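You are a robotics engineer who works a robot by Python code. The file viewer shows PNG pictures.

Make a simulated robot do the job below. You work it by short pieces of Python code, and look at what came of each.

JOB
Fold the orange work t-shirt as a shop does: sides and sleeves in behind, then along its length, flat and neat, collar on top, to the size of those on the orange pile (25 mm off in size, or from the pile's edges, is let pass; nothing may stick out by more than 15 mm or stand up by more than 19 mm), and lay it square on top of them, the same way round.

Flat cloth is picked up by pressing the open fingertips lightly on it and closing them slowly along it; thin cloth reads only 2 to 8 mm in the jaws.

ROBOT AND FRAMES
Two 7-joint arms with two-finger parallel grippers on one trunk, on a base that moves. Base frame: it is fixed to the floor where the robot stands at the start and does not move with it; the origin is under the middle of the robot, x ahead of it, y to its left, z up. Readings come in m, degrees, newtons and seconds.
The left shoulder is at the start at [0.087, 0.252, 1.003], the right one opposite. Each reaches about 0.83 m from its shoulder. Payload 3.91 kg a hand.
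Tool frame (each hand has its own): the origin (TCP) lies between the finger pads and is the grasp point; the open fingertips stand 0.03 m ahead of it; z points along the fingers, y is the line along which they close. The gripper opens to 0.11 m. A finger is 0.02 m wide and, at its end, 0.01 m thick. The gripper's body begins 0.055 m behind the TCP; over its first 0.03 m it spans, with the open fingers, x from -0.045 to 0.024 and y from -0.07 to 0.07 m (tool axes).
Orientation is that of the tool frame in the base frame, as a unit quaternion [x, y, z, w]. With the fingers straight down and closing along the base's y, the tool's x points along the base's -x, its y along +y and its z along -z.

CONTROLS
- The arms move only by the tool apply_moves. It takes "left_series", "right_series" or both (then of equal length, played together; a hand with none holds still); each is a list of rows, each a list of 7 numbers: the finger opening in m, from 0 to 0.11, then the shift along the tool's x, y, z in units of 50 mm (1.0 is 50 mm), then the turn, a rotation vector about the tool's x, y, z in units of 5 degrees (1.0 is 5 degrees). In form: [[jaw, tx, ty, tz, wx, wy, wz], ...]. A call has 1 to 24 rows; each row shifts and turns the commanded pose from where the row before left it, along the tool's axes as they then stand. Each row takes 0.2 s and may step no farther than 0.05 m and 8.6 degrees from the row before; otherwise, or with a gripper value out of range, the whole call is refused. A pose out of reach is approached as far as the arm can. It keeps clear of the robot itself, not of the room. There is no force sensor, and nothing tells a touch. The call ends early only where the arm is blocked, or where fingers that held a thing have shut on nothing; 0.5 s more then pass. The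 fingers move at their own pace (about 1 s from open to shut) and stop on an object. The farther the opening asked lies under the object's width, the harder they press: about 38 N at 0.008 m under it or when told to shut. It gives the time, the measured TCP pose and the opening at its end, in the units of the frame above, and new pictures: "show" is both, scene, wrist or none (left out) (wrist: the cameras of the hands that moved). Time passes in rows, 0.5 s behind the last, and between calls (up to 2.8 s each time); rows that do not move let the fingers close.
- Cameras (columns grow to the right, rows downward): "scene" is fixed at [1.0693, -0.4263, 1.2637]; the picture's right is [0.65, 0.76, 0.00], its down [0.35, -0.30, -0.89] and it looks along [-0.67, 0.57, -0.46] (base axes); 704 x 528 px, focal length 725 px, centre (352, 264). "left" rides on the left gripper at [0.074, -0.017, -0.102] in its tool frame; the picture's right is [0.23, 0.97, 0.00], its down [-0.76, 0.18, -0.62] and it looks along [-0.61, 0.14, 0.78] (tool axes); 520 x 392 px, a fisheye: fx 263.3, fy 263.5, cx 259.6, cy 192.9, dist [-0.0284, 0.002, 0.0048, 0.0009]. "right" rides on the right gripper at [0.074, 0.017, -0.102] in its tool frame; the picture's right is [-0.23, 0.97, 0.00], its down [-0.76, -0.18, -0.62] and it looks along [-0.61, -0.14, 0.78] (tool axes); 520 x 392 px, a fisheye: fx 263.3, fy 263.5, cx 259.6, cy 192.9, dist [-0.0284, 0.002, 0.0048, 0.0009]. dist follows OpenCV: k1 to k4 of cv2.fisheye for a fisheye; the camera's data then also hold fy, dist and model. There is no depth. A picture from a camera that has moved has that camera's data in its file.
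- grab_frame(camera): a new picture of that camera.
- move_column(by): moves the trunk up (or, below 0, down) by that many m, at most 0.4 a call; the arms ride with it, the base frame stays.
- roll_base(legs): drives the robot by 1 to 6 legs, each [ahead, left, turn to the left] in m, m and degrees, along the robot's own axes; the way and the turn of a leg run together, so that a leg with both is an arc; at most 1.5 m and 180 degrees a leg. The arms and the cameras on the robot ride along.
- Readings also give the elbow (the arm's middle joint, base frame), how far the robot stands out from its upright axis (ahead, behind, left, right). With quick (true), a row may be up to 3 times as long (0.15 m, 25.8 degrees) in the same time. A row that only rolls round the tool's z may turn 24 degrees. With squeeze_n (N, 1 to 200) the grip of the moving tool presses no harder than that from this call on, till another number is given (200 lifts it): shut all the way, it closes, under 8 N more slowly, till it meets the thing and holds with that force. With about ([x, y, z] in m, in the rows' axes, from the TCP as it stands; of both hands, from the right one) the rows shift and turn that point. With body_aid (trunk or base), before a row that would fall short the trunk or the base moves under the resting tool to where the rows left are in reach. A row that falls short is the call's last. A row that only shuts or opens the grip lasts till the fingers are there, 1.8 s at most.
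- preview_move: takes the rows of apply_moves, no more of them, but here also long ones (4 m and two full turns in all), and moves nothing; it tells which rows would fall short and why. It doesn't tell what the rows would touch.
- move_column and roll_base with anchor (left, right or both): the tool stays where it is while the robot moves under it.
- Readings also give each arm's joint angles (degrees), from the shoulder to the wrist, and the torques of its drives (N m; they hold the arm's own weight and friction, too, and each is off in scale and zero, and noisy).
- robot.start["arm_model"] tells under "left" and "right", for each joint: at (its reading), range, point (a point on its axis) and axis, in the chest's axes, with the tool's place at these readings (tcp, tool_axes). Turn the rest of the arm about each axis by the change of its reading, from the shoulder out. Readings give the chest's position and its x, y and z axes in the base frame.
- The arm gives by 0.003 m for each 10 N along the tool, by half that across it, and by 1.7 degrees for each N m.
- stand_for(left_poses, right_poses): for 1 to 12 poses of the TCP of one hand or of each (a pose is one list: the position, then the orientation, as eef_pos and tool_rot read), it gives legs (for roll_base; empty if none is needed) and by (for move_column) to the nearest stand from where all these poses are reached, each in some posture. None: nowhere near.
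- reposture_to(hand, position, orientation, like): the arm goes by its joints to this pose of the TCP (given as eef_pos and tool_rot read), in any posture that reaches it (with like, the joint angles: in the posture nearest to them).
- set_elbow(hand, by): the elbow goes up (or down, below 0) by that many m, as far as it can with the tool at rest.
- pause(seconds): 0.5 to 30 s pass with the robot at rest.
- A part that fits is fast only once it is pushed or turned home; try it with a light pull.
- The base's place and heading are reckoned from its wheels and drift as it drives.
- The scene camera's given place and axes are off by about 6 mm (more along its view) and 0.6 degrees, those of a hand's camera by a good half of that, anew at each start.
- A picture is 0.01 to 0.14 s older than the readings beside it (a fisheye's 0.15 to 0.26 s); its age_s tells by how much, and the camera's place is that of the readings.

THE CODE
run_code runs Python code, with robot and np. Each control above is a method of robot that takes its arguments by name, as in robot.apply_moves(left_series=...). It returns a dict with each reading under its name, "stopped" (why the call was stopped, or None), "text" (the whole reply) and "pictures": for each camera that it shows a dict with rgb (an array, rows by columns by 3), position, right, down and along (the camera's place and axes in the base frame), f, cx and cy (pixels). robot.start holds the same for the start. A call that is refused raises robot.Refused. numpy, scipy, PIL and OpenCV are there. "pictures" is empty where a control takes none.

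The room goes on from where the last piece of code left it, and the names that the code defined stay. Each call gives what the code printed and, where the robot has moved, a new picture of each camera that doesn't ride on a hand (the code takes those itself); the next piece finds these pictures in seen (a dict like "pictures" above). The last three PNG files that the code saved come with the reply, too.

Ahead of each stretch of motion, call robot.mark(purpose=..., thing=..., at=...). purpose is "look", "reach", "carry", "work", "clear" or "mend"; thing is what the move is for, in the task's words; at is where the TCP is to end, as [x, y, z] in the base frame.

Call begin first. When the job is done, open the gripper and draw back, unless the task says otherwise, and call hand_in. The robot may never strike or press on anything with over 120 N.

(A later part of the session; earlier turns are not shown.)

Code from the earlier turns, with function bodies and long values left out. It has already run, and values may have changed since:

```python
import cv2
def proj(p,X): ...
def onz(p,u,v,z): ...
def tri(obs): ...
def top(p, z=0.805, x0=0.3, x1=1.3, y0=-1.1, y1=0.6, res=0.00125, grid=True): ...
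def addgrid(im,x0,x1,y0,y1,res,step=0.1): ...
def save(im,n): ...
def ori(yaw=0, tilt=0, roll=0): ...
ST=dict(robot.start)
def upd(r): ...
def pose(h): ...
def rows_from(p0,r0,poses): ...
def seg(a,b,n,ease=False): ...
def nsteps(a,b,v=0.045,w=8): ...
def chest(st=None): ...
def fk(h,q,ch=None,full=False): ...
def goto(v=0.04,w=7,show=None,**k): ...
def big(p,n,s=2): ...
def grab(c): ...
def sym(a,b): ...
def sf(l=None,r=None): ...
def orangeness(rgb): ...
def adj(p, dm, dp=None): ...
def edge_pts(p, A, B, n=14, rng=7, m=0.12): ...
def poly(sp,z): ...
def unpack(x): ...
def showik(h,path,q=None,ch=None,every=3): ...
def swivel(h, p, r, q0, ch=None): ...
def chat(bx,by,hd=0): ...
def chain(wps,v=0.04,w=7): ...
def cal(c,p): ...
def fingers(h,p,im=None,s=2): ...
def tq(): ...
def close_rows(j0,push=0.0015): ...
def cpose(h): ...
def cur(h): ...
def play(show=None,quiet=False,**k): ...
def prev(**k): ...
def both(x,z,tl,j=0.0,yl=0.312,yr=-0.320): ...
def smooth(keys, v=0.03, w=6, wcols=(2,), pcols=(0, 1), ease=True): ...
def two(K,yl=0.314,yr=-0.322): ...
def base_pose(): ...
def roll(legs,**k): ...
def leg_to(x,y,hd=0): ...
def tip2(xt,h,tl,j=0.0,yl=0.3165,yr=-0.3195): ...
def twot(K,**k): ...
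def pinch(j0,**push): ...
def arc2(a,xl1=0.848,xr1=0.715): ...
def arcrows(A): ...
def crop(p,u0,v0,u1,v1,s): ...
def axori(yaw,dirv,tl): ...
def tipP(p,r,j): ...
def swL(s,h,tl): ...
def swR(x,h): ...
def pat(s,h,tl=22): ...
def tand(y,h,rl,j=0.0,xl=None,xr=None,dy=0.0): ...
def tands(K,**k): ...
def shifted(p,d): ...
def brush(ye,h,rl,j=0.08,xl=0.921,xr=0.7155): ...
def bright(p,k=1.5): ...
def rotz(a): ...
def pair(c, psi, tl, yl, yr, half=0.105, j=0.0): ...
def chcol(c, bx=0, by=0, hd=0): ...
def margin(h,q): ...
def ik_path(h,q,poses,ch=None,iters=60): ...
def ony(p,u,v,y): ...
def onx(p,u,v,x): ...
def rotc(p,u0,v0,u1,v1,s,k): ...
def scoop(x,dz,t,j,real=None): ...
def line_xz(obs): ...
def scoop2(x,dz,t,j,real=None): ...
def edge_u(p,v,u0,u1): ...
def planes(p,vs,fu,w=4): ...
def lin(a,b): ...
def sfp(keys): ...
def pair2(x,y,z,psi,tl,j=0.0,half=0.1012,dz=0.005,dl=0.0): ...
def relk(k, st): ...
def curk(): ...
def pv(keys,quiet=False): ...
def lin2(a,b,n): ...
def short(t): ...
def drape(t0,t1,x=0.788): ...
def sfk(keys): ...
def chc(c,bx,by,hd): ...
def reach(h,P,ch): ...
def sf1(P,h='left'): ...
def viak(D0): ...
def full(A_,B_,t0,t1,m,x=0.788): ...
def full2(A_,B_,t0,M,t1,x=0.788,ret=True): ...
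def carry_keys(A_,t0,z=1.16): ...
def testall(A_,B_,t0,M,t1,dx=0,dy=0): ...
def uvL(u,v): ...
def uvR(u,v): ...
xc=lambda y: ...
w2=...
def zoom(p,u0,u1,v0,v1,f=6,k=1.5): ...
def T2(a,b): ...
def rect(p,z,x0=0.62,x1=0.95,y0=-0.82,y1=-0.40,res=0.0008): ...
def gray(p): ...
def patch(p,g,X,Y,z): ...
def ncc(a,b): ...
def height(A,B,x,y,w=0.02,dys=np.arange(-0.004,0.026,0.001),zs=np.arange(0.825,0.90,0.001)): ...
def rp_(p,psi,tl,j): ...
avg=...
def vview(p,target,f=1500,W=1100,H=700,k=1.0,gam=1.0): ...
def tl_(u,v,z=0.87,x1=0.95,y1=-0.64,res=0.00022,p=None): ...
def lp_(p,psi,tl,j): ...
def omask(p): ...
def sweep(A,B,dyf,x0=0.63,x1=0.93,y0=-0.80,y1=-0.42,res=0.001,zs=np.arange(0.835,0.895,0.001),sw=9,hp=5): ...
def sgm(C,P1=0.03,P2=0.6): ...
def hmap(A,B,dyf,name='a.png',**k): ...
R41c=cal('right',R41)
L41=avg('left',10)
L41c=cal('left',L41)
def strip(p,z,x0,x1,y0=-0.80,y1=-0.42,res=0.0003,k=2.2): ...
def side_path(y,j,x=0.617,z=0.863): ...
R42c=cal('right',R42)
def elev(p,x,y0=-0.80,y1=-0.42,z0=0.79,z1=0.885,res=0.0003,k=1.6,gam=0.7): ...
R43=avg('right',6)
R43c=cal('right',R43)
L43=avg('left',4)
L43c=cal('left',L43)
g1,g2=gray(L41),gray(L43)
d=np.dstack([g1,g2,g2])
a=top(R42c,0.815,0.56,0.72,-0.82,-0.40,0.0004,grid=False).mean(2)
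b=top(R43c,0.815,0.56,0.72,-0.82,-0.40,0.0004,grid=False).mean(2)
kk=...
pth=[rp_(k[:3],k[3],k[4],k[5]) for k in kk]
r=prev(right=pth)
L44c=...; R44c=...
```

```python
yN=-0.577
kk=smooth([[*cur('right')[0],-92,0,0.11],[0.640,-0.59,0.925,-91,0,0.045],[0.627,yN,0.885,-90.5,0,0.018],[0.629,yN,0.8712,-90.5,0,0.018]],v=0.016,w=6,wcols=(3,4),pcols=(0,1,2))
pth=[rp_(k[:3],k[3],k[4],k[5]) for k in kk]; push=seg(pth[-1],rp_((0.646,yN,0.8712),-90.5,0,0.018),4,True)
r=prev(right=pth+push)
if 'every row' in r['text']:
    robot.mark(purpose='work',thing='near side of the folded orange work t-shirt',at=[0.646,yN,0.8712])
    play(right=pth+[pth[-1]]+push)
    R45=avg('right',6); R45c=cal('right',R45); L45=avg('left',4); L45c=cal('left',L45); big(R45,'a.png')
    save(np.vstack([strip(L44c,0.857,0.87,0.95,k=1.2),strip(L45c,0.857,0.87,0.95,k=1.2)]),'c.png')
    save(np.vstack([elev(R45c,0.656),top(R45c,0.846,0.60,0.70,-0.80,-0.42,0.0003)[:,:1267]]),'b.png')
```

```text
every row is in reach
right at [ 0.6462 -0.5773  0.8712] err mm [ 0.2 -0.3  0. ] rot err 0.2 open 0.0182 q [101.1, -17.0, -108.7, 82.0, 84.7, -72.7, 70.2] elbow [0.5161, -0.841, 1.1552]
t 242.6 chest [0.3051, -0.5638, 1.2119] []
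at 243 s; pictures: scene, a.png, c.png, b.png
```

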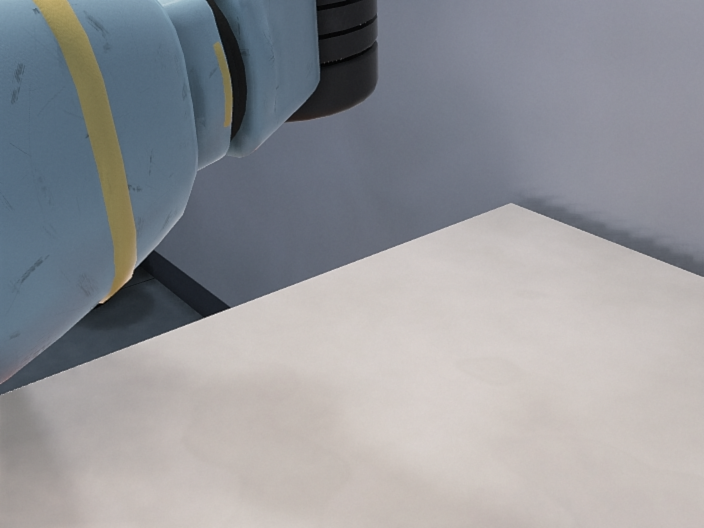

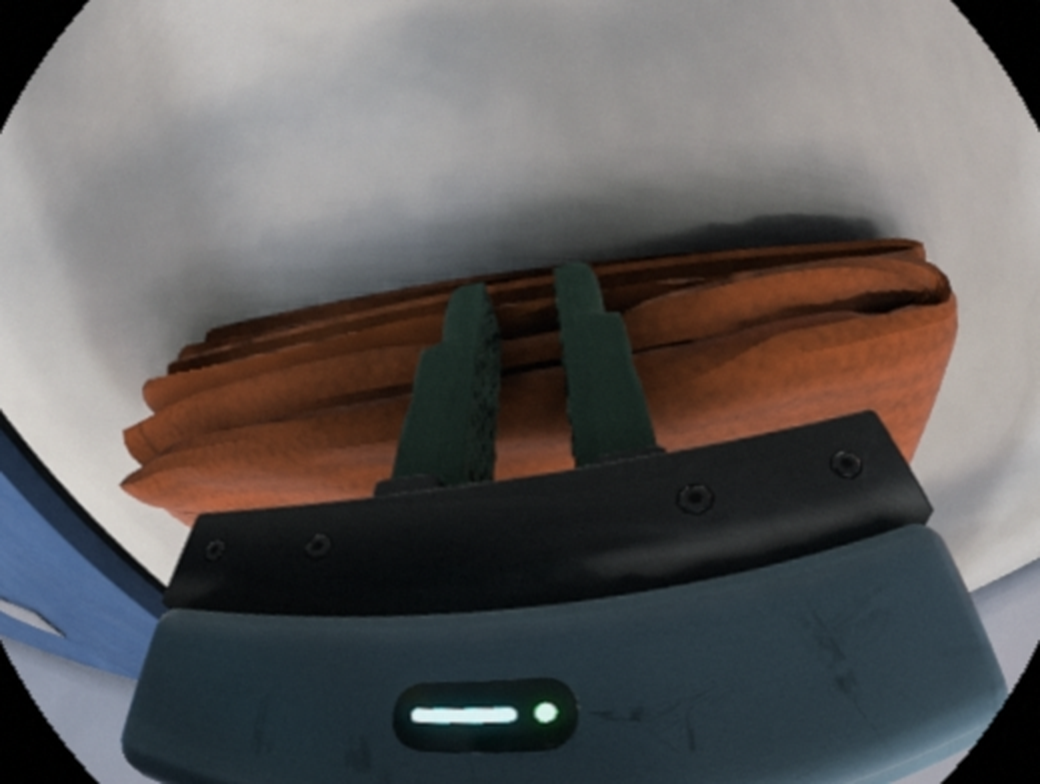

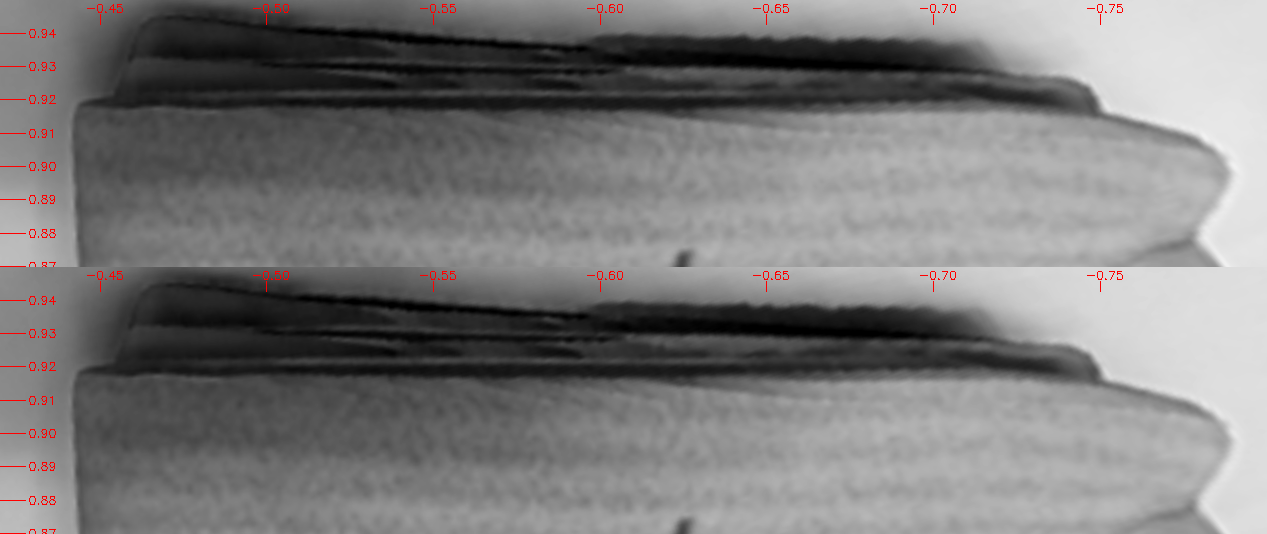

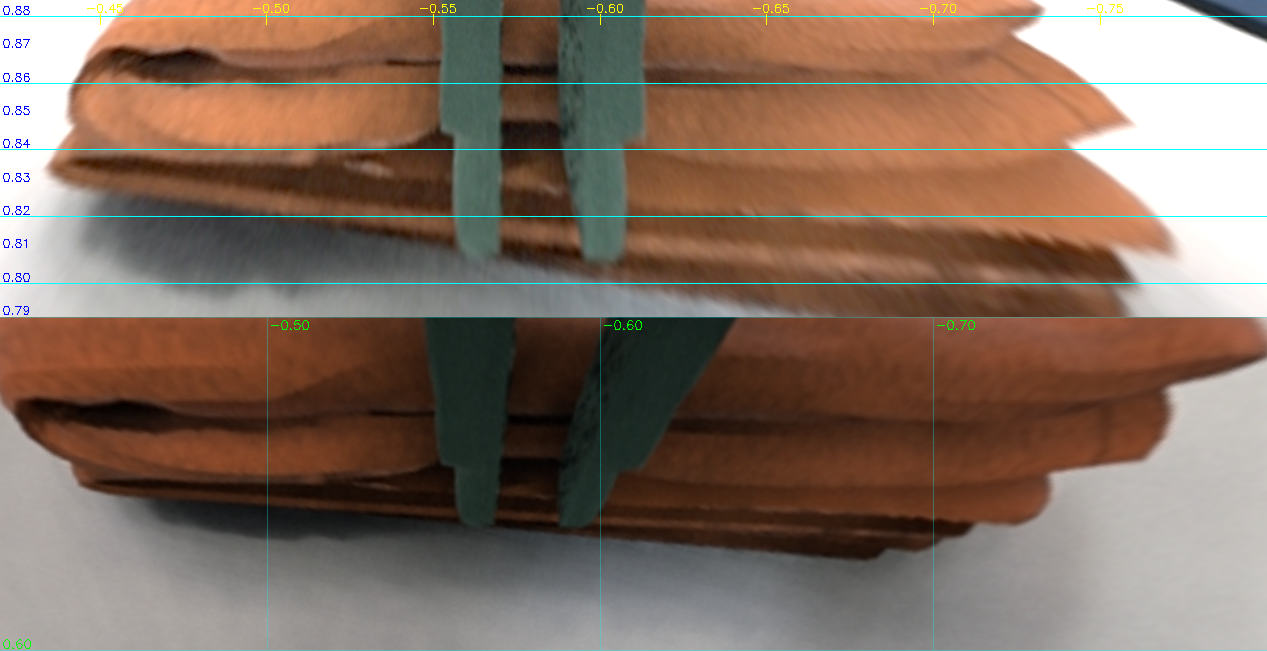

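```python
zN=0.8712
kk=smooth([[0.646,yN,zN,-90.5,0,0.018],[0.632,-0.59,zN+0.001,-90.5,0,0.018],[0.628,-0.66,zN+0.003,-89,0,0.03],[0.635,-0.725,zN+0.001,-86,0,0.03],[0.642,-0.733,zN,-86,0,0.03]],v=0.02,w=6,wcols=(3,4),pcols=(0,1,2))
pth=[rp_(k[:3],k[3],k[4],k[5]) for k in kk]; first=[rp_((0.638,yN,zN,),-90.5,0,0.018)]
push=seg(pth[-1],rp_((0.655,-0.733,zN),-86,0,0.03),3,True)
k3=smooth([[0.655,-0.733,zN,-86,0,0.03],[0.645,-0.733,zN+0.005,-86,0,0.03],[0.648,-0.72,0.915,-88,0,0.06],[0.685,-0.66,0.975,-92,0,0.11]],v=0.018,w=6,wcols=(3,4),pcols=(0,1,2))
up=[rp_(k[:3],k[3],k[4],k[5]) for k in k3]
A1=first+pth[1:]+push+[push[-1]]; print(len(A1),len(up),[p[0].round(3) for p in A1])
r=prev(right=(A1+up)[:24])
if 'every row' in r['text']:
    robot.mark(purpose='work',thing='hem corner of the folded orange work t-shirt',at=[0.655,-0.733,zN])
    play(right=A1)
    robot.mark(purpose='clear',thing='folded orange work t-shirt',at=[0.685,-0.66,0.975])
    play(right=up)
    R46=avg('right',10); R46c=cal('right',R46); L46=avg('left',6); L46c=cal('left',L46); print(R46c['position'])
    save(np.vstack([strip(R44c,0.85,0.62,0.70),strip(R46c,0.85,0.62,0.70),strip(L46c,0.857,0.87,0.95,k=1.2)]),'a.png'); w2(L46,R46)
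```

```text
14 10 [array([ 0.638, -0.577,  0.871]), array([ 0.631, -0.599,  0.873]), array([ 0.629, -0.616,  0.873]), array([ 0.628, -0.634,  0.874]), array([ 0.628, -0.653,  0.874]), array([ 0.628, -0.672,  0.874]), array([ 0.629, -0.691,  0.874]), array([ 0.631, -0.708,  0.873]), array([ 0.634, -0.723,  0.872]), array([ 0.642, -0.733,  0.871]), array([ 0.646, -0.733,  0.871]), array([ 0.651, -0.733,  0.871]), array([ 0.655, -0.733,  0.871]), array([ 0.655, -0.733,  0.871])]
every row is in reach
right at [ 0.6553 -0.733   0.8708] err mm [ 0.3  0.  -0.4] rot err 0.4 open 0.0296 q [105.0, 4.3, -110.5, 91.6, 85.3, -69.2, 53.8] elbow [0.4761, -0.9591, 1.172]
t 245.5 chest [0.3054, -0.5637, 1.2111] []
right at [ 0.6854 -0.6603  0.975 ] err mm [ 0.4 -0.3 -0. ] rot err 0.2 open 0.1094 q [113.7, -6.2, -101.6, 85.1, 95.8, -78.4, 60.7] elbow [0.504, -0.903, 1.224]
t 248.0 chest [0.3057, -0.5641, 1.21] []
[ 0.61358238 -0.64369469  1.07992298]
at 248 s; pictures: scene, a.png, w.png
```

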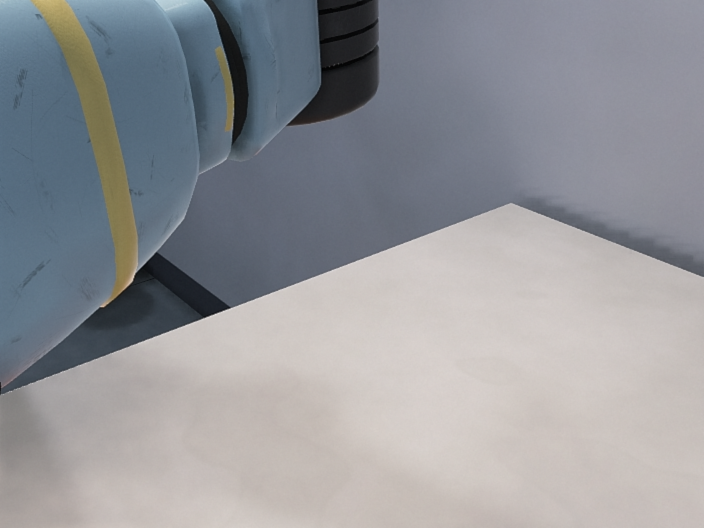

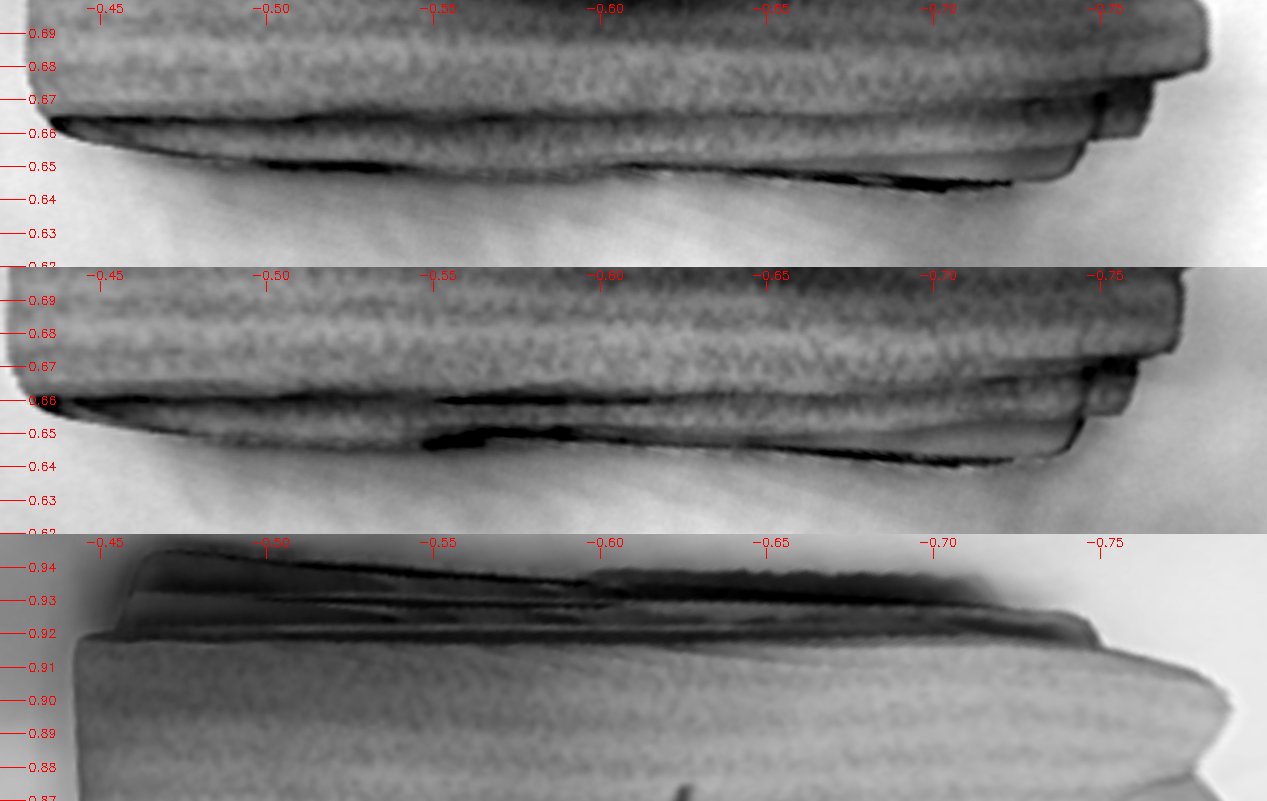

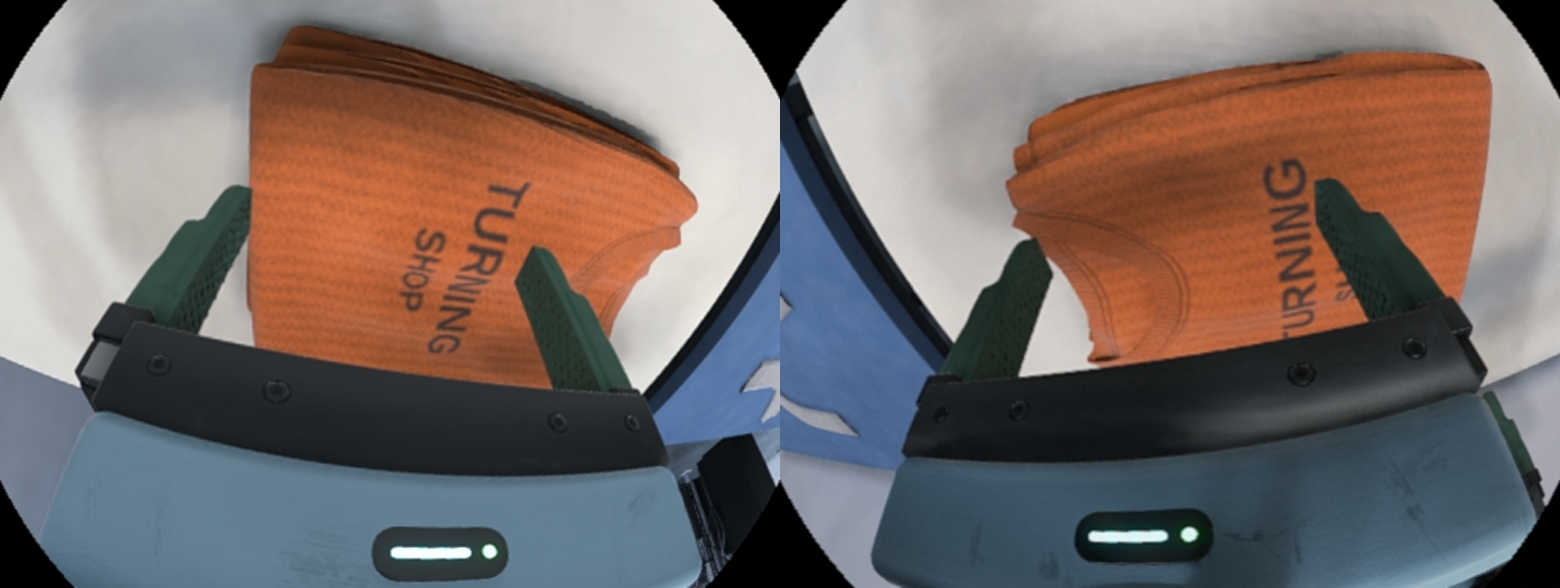

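```python
def cstrip(p,z,x0,x1,y0,y1,res=0.00015):
    im=top(p,z,x0,x1,y0,y1,res,grid=False); im=(np.clip(im/255*1.5,0,1)**0.9*255).astype(np.uint8).copy()
    for x in np.arange(np.ceil(x0*200)/200,x1,0.005):
        v=int((x1-x)/res); cv2.line(im,(0,v),(20,v),(0,0,255),1); cv2.putText(im,'%.3f'%x,(22,v+4),cv2.FONT_HERSHEY_SIMPLEX,0.4,(0,0,255),1)
    for y in np.arange(-0.44,y0,-0.02):
        if y<y1: u=int((y1-y)/res); cv2.putText(im,'%.2f'%y,(u-15,12),cv2.FONT_HERSHEY_SIMPLEX,0.4,(0,0,255),1)
    return im
a=cstrip(R46c,0.85,0.63,0.69,-0.61,-0.42); b=cstrip(R46c,0.85,0.63,0.69,-0.79,-0.60); n=min(a.shape[1],b.shape[1])
save(np.vstack([a[:,:n],b[:,:n]]),'a.png')
for y,j in [(-0.52,0.03),(-0.53,0.04),(-0.54,0.05)]:
    pth=chain([cur('right'),rp_((0.632,y-0.02,0.91),-90,0,j),rp_((0.630,y,zN),-90,0,j),rp_((0.649,y,zN),-90,0,j)],0.02,6); print(y); prev(right=pth)
```

```text
-0.52
right hand would fall short: row 8, 9, 10, 11, 12 (row 8: the arm would meet the robot's body; short by 0.009 m and 0.0 degrees; no clear posture reaches the last pose from here; it does with the base 0.071 m ahead and 0.071 to the left; it does with the tool turned by [15.0, 0.0, 0.0] degrees about the base axes; with body_aid the robot looks for a place from which the rows are in reach)
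-0.53
right hand would fall short: row 9, 10, 11 (row 9: the arm would meet the robot's body; short by 0.012 m and 0.0 degrees; no clear posture reaches the last pose from here; it does with the base 0.071 m ahead and 0.071 to the left; it does with the tool turned by [15.0, 0.0, 0.0] degrees about the base axes; with body_aid the robot looks for a place from which the rows are in reach)
-0.54
right hand would fall short: row 10, 11 (row 10: the arm would meet the robot's body; short by 0.005 m and 0.0 degrees; no clear posture reaches the last pose from here; it does with the base 0.071 m ahead and 0.071 to the left; it does with the tool turned by [11.0, 11.0, 0.0] degrees about the base axes; with body_aid the robot looks for a place from which the rows are in reach)
at 248 s; pictures: scene, a.png
```

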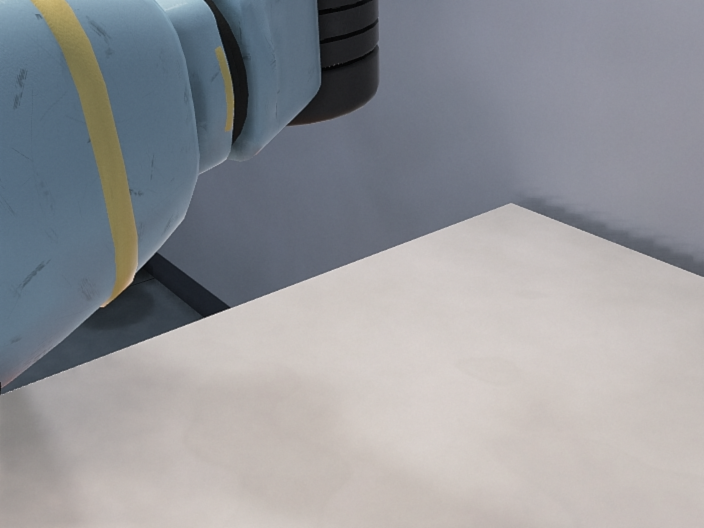

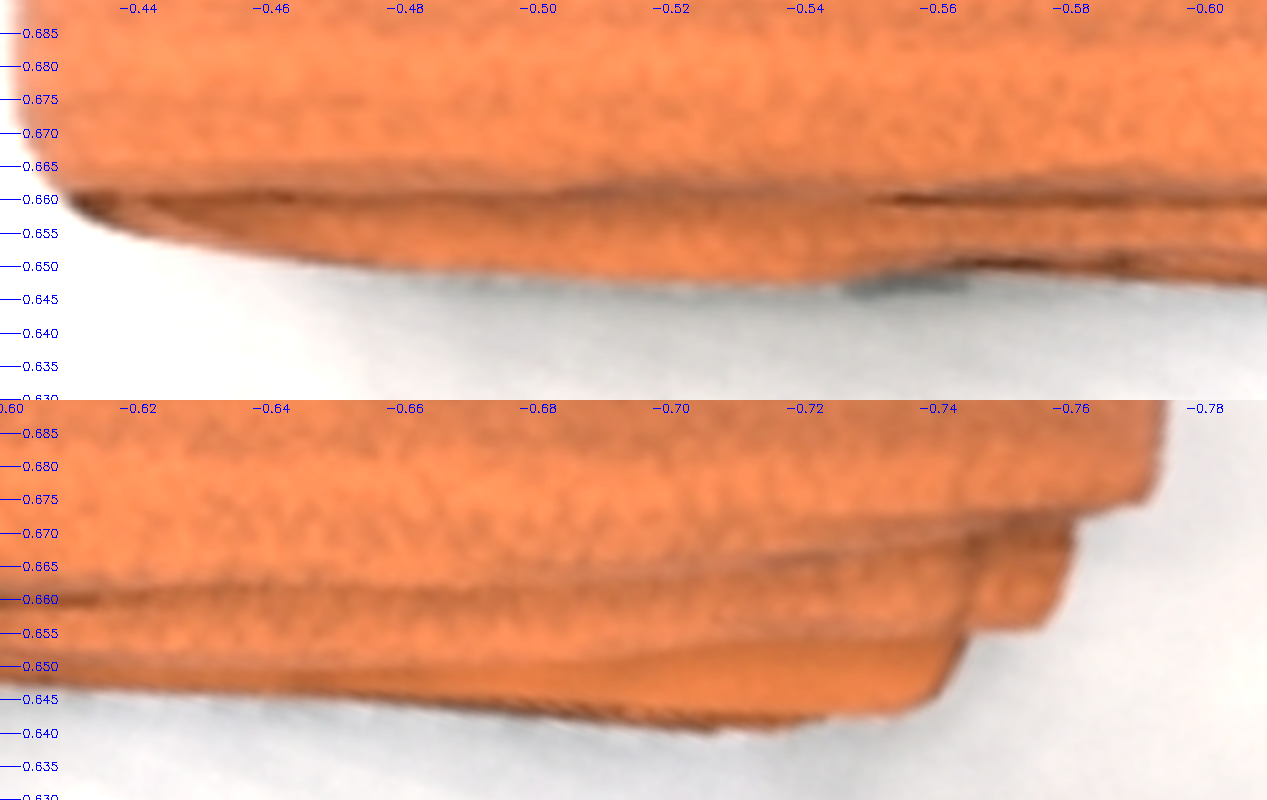

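```python
yC=-0.745
kk=smooth([[*cur('right')[0],-92,0,0.11],[0.650,-0.72,0.925,-89,0,0.04],[0.637,yC,0.885,-86,0,0.013],[0.639,yC,zN,-86,0,0.013]],v=0.018,w=6,wcols=(3,4),pcols=(0,1,2))
pth=[rp_(k[:3],k[3],k[4],k[5]) for k in kk]; push=seg(pth[-1],rp_((0.6615,yC,zN),-86,0,0.013),4,True)
k3=smooth([[0.6615,yC,zN,-86,0,0.013],[0.648,yC,zN+0.003,-86,0,0.013],[0.648,-0.74,0.915,-88,0,0.045],[0.685,-0.715,0.985,-92,0,0.11]],v=0.018,w=6,wcols=(3,4),pcols=(0,1,2))
up=[rp_(k[:3],k[3],k[4],k[5]) for k in k3]
A1=pth+[pth[-1]]+push+[push[-1]]; print(len(A1),len(up))
r=prev(right=(A1+up)[:24])
if 'every row' in r['text']:
    robot.mark(purpose='work',thing='hem corner of the folded orange work t-shirt',at=[0.6615,yC,zN])
    play(right=A1)
    R47=avg('right',3)
    robot.mark(purpose='clear',thing='folded orange work t-shirt',at=[0.685,-0.715,0.985])
    play(right=up)
    R48=avg('right',10); R48c=cal('right',R48); L48=avg('left',6); L48c=cal('left',L48); print(R48c['position'])
    a=cstrip(R48c,0.85,0.63,0.69,-0.61,-0.42); b=cstrip(R48c,0.85,0.63,0.69,-0.79,-0.60); n=min(a.shape[1],b.shape[1])
    save(np.vstack([a[:,:n],b[:,:n]]),'a.png'); w2(L48,R48); big(R47,'b.png')
```

```text
16 9
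every row is in reach
right at [ 0.6623 -0.7453  0.8711] err mm [ 0.8 -0.3 -0.1] rot err 0.3 open 0.0125 q [104.3, 5.1, -109.8, 89.7, 85.6, -70.0, 50.7] elbow [0.4731, -0.9632, 1.1691]
t 251.4 chest [0.305, -0.5636, 1.2118] []
right at [ 0.6853 -0.7139  0.9851] err mm [0.3 1.1 0.1] rot err 0.2 open 0.1098 q [114.4, 1.3, -101.5, 88.5, 95.8, -78.7, 56.6] elbow [0.4851, -0.9431, 1.2322]
t 253.6 chest [0.3051, -0.5635, 1.2116] []
[ 0.61305846 -0.69709075  1.08992805]
at 254 s; pictures: scene, a.png, w.png, b.png
```

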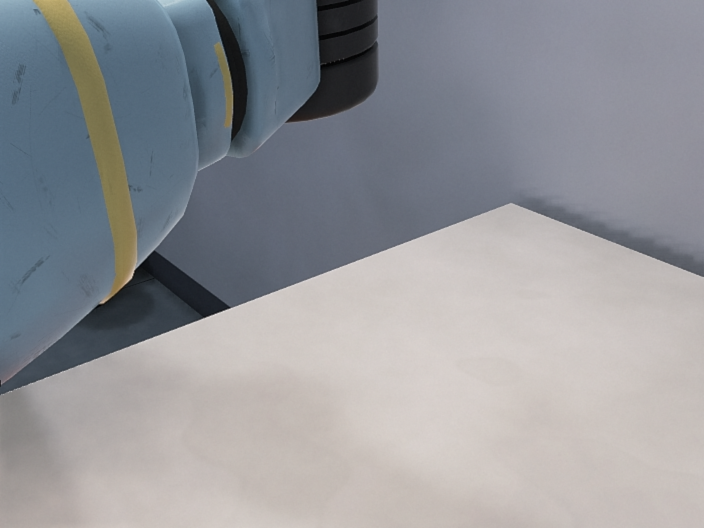

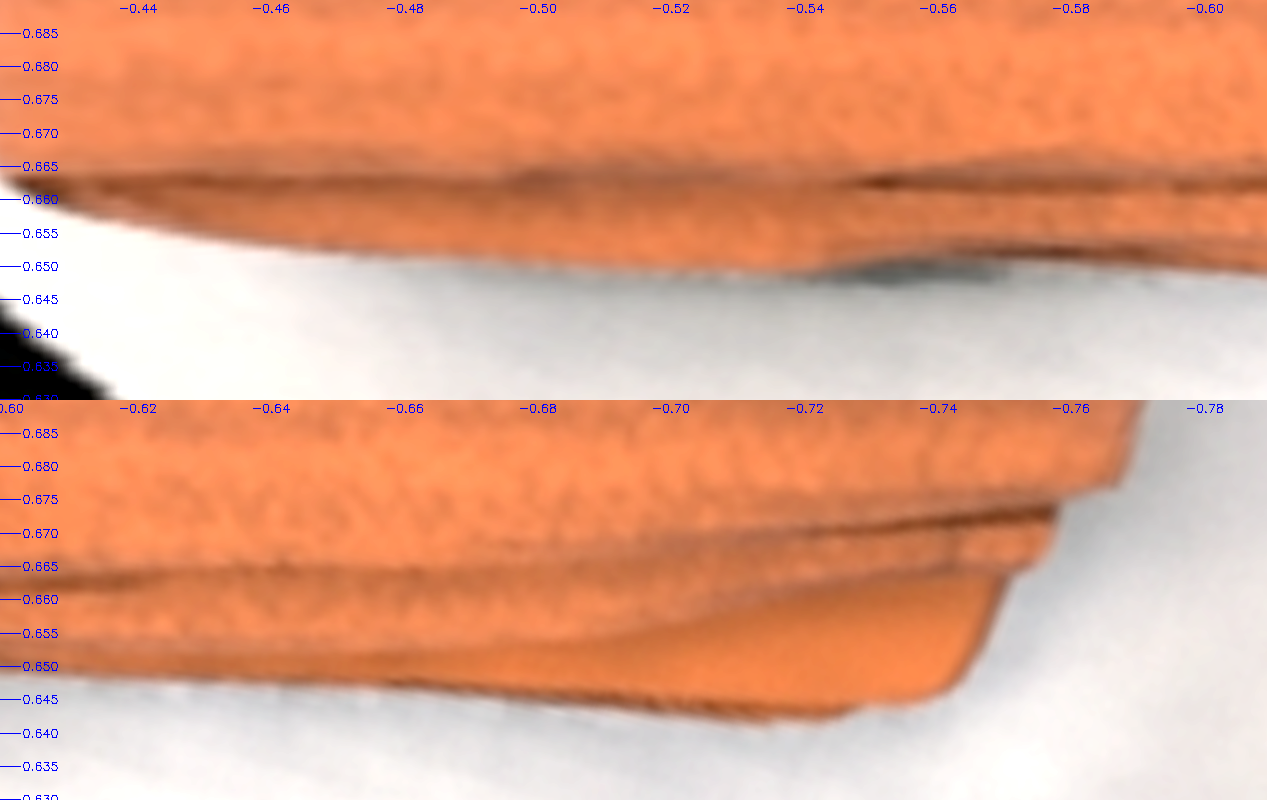

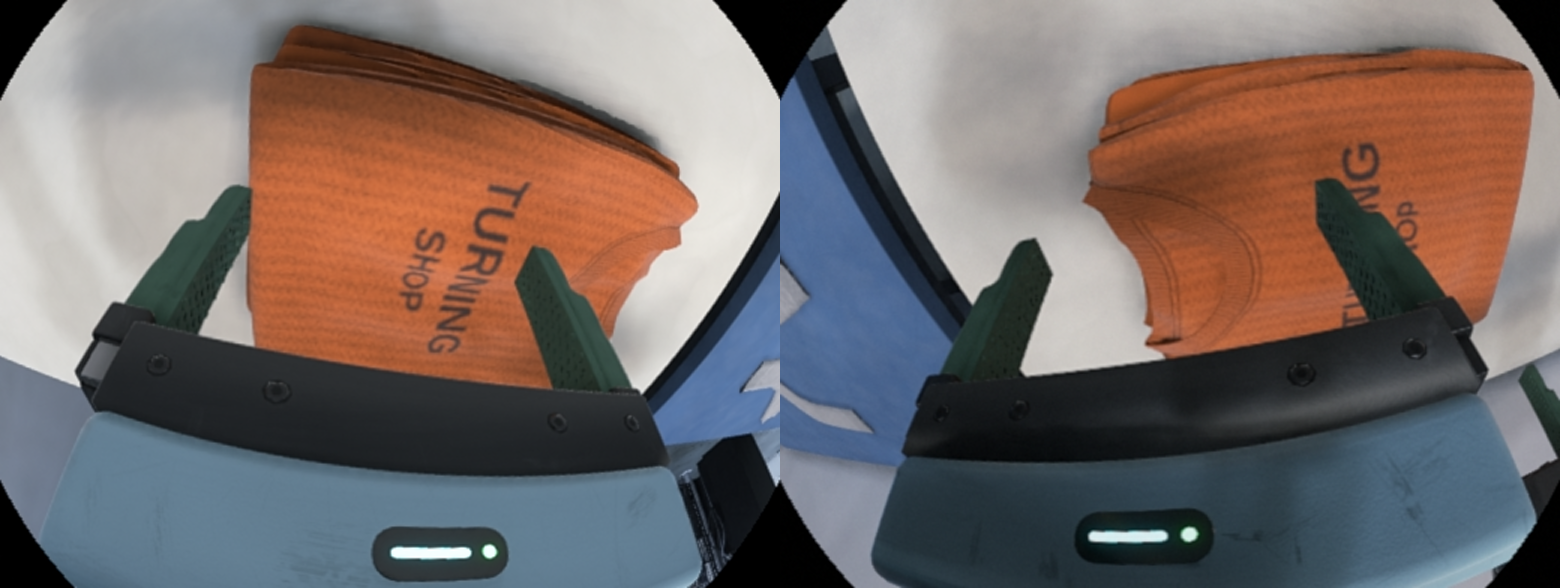

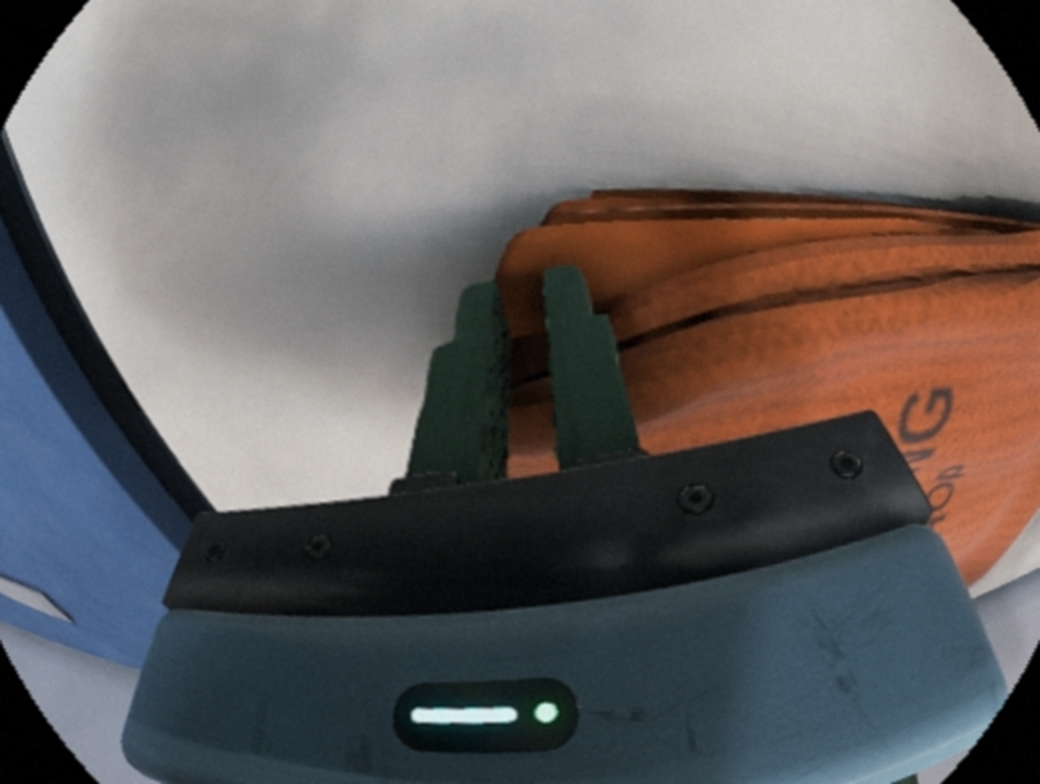

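```python
GL=lp_((0.84,-0.39,1.065),-88,0,0.11); GR=rp_((0.62,-0.80,1.04),-88,0,0.11)
n=7; pl=seg(cur('left'),GL,n,True); pr=seg(cur('right'),GR,n,True)
r=prev(left=pl,right=pr)
if 'every row' in r['text']:
    robot.mark(purpose='clear',thing='orange pile with the folded work t-shirt',at=[0.84,-0.39,1.065])
    play(left=pl,right=pr)
    R49=avg('right',8); R49c=cal('right',R49); L49=avg('left',8); L49c=cal('left',L49); w2(L49,R49)
    save(np.hstack([top(L49c,0.862,0.58,1.02,-0.85,-0.35,0.0007),top(R48c,0.855,0.58,1.02,-0.85,-0.35,0.0007)]),'a.png')
    for dy in [-0.003,0,0.003]:
        C,W,X,Y,zs=sweep(R48c,R49c,lambda X,Y:dy+0*X,x0=0.70,x1=0.74,y0=-0.72,y1=-0.66,sw=8); print(dy,zs[C.mean((1,2)).argmax()],C.mean((1,2)).max())
    hmap(R48c,R49c,lambda X,Y:0*X,name='b.png',sw=6)
```

```text
every row is in reach
left at [ 0.8391 -0.3892  1.0649] err mm [-0.9  0.8 -0.1] rot err 0.4 open 0.1098 q [119.8, 81.5, -93.0, 116.0, 94.9, -96.0, -112.1] elbow [0.688, -0.1209, 1.2179]
right at [ 0.62   -0.8     1.0397] err mm [ 0.   0.  -0.3] rot err 0.3 open 0.1098 q [120.8, 20.2, -99.2, 106.7, 99.4, -82.1, 51.8] elbow [0.415, -1.028, 1.267]
t 255.5 chest [0.3051, -0.5638, 1.2114] []
-0.003 0.878 0.4100707
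0 0.875 0.38005808
0.003 0.884 0.058643296
percentiles [0.835 0.835 0.835 0.847 0.893 0.895 0.895]
at 255 s; pictures: scene, w.png, a.png, b.png
```

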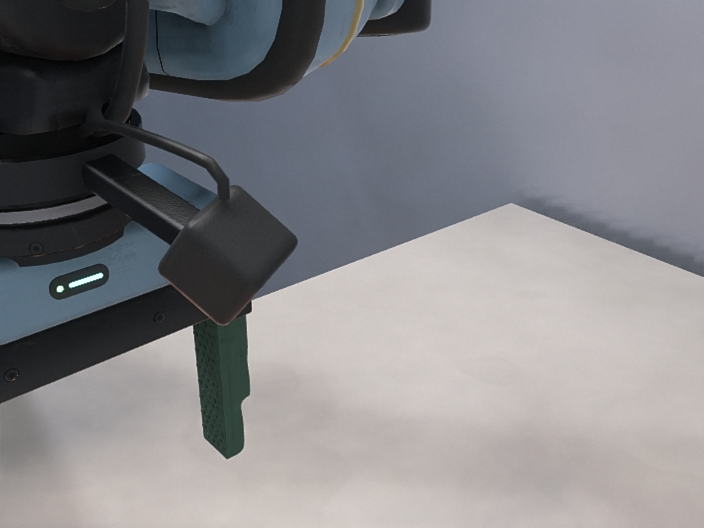

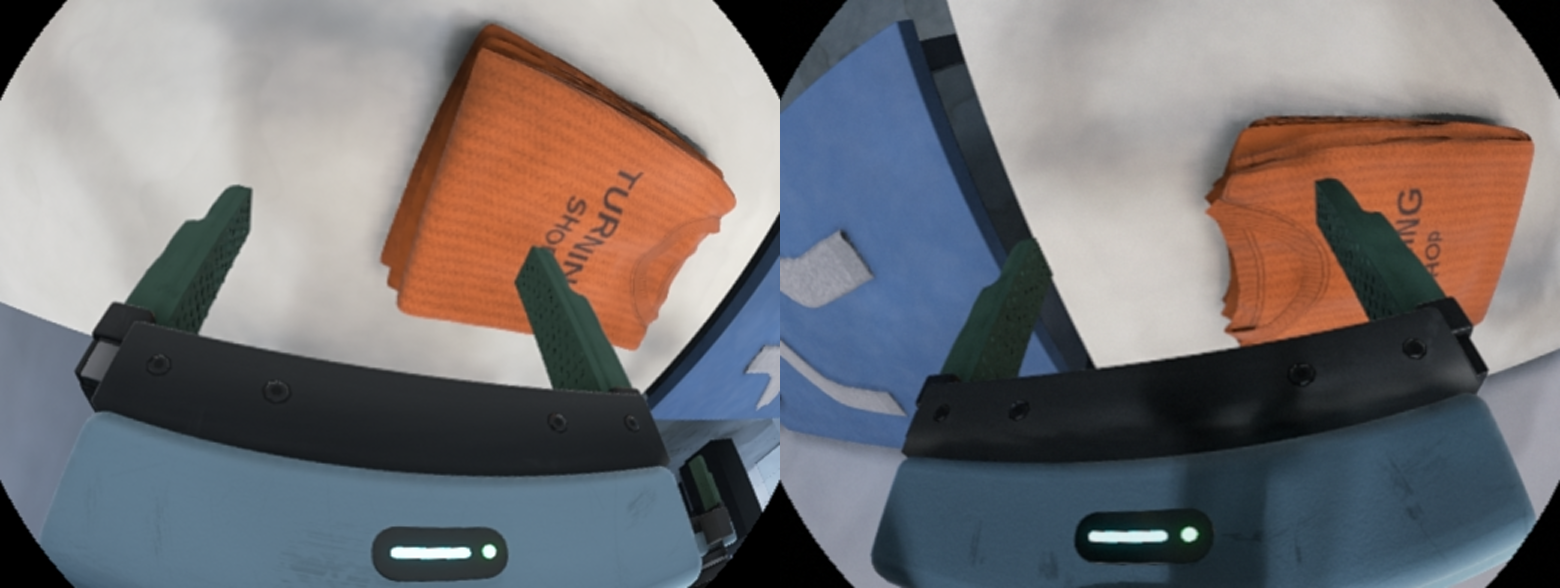

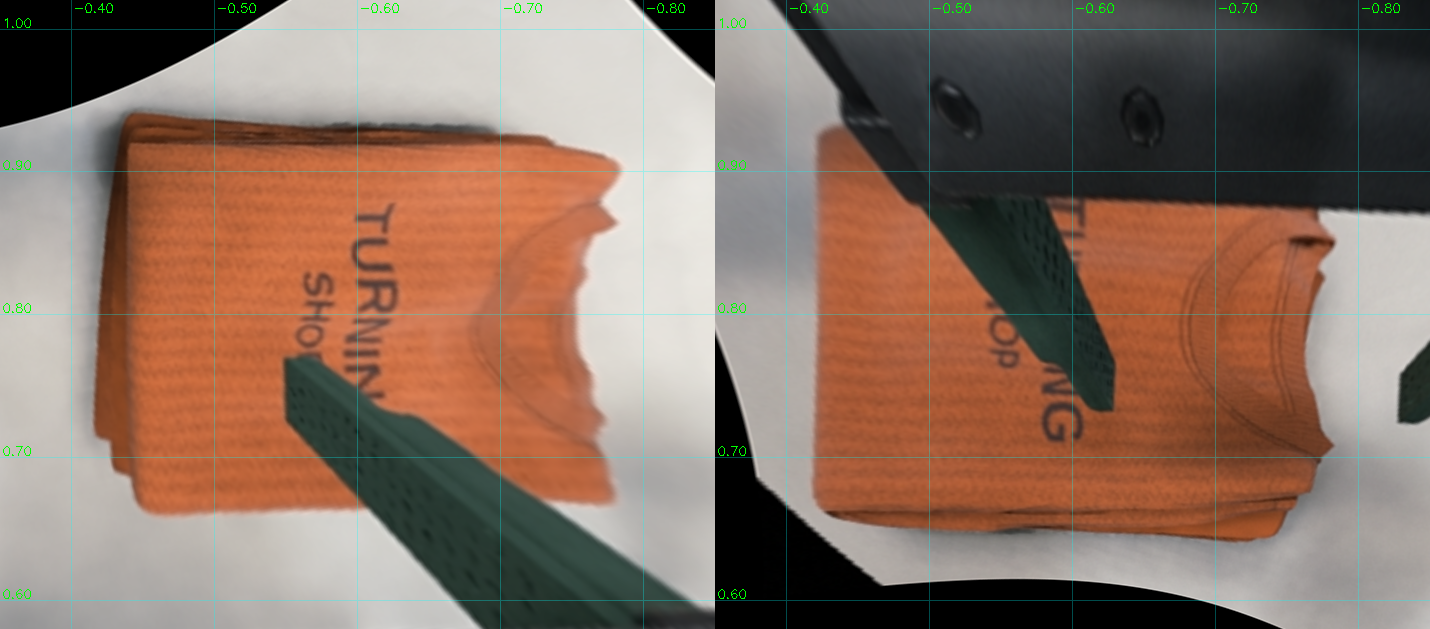

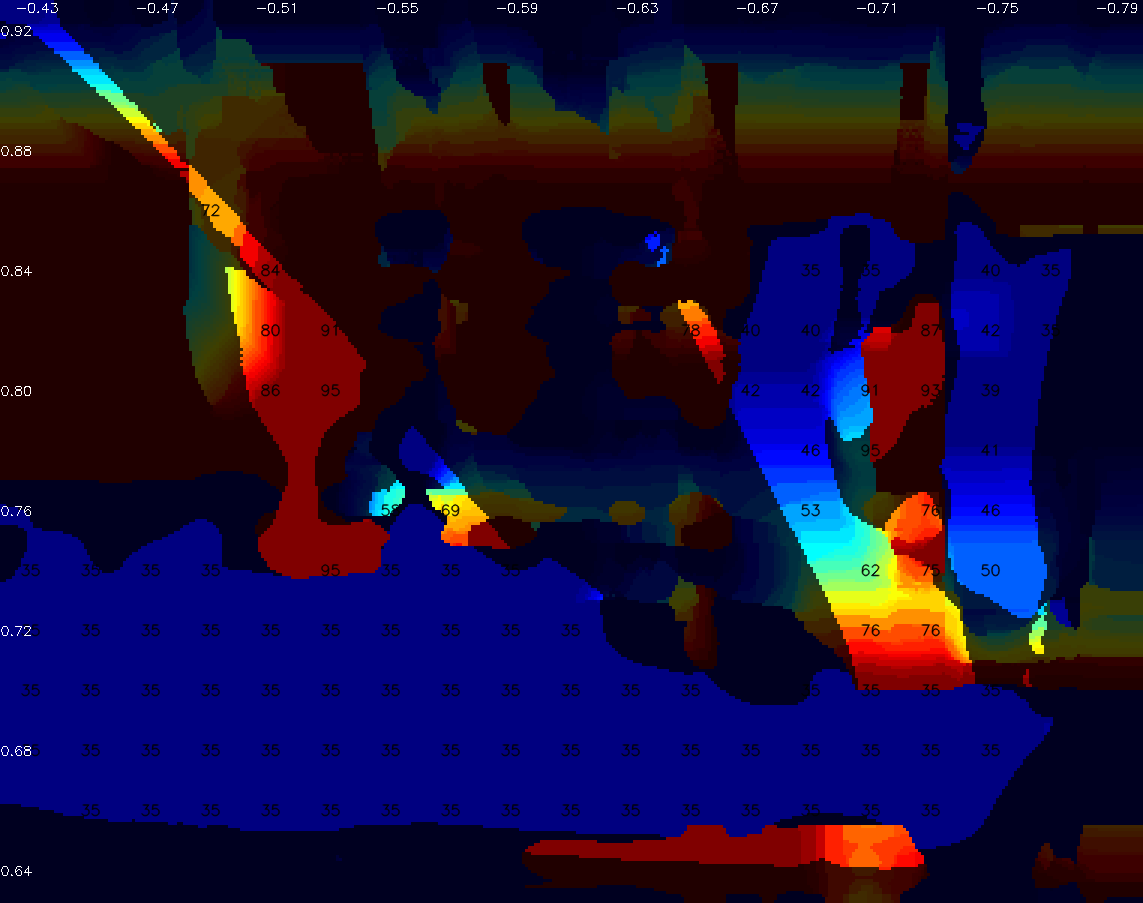

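```python
for dy in np.arange(0.006,0.02,0.002):
    C,W,X,Y,zs=sweep(L49c,R48c,lambda X,Y:dy+0*X,zs=np.arange(0.845,0.885,0.002)); ok=W.min(0)>0.8; print(round(dy,3),C.max(0)[ok].mean().round(3))
    if dy==0.006 or C.max(0)[ok].mean()>bs[0]: bs=(C.max(0)[ok].mean(),dy)
_=hmap(L49c,R48c,lambda X,Y:bs[1]+0*X,name='b.png',sw=7,zs=np.arange(0.843,0.885,0.001))
print('near shoulder corner',tri([(L49c,638/1.5,349/1.5),(R48c,(1089-780)/1.5,151/1.5)]))
print('near neck',tri([(L49c,659/1.5,318/1.5),(R48c,(1084-780)/1.5,200/1.5)]))
print('near fold corner',tri([(L49c,401/1.5,313/1.5),(R48c,(1531-780)/1.5,73/1.5)]))
print(ST['left_opening'],ST['right_opening'])
```

```text
0.006 0.481
0.008 0.501
0.01 0.542
0.012 0.593
0.014 0.597
0.016 0.533
0.018 0.492
percentiles [0.844 0.854 0.859 0.864 0.868 0.87  0.882]
near shoulder corner (array([ 0.676 , -0.765 ,  0.8713]), array([0.0053, 0.0053]))
near neck (array([ 0.7159, -0.7888,  0.8484]), array([0.0063, 0.0063]))
near fold corner (array([ 0.6639, -0.4479,  0.8728]), array([0.0044, 0.0044]))
0.1098 0.1098
at 255 s; pictures: b.png
```

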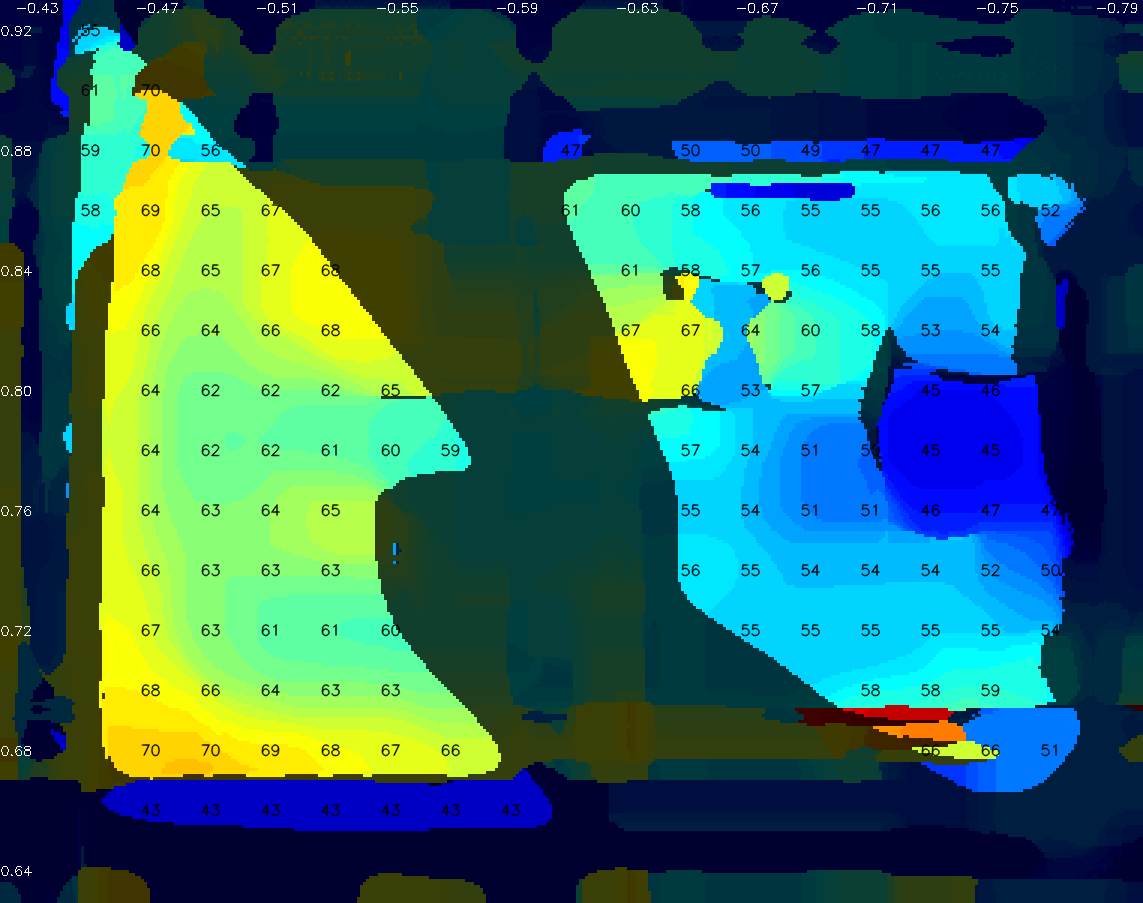

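Request:
hand_in()

```text
Handed in.
```

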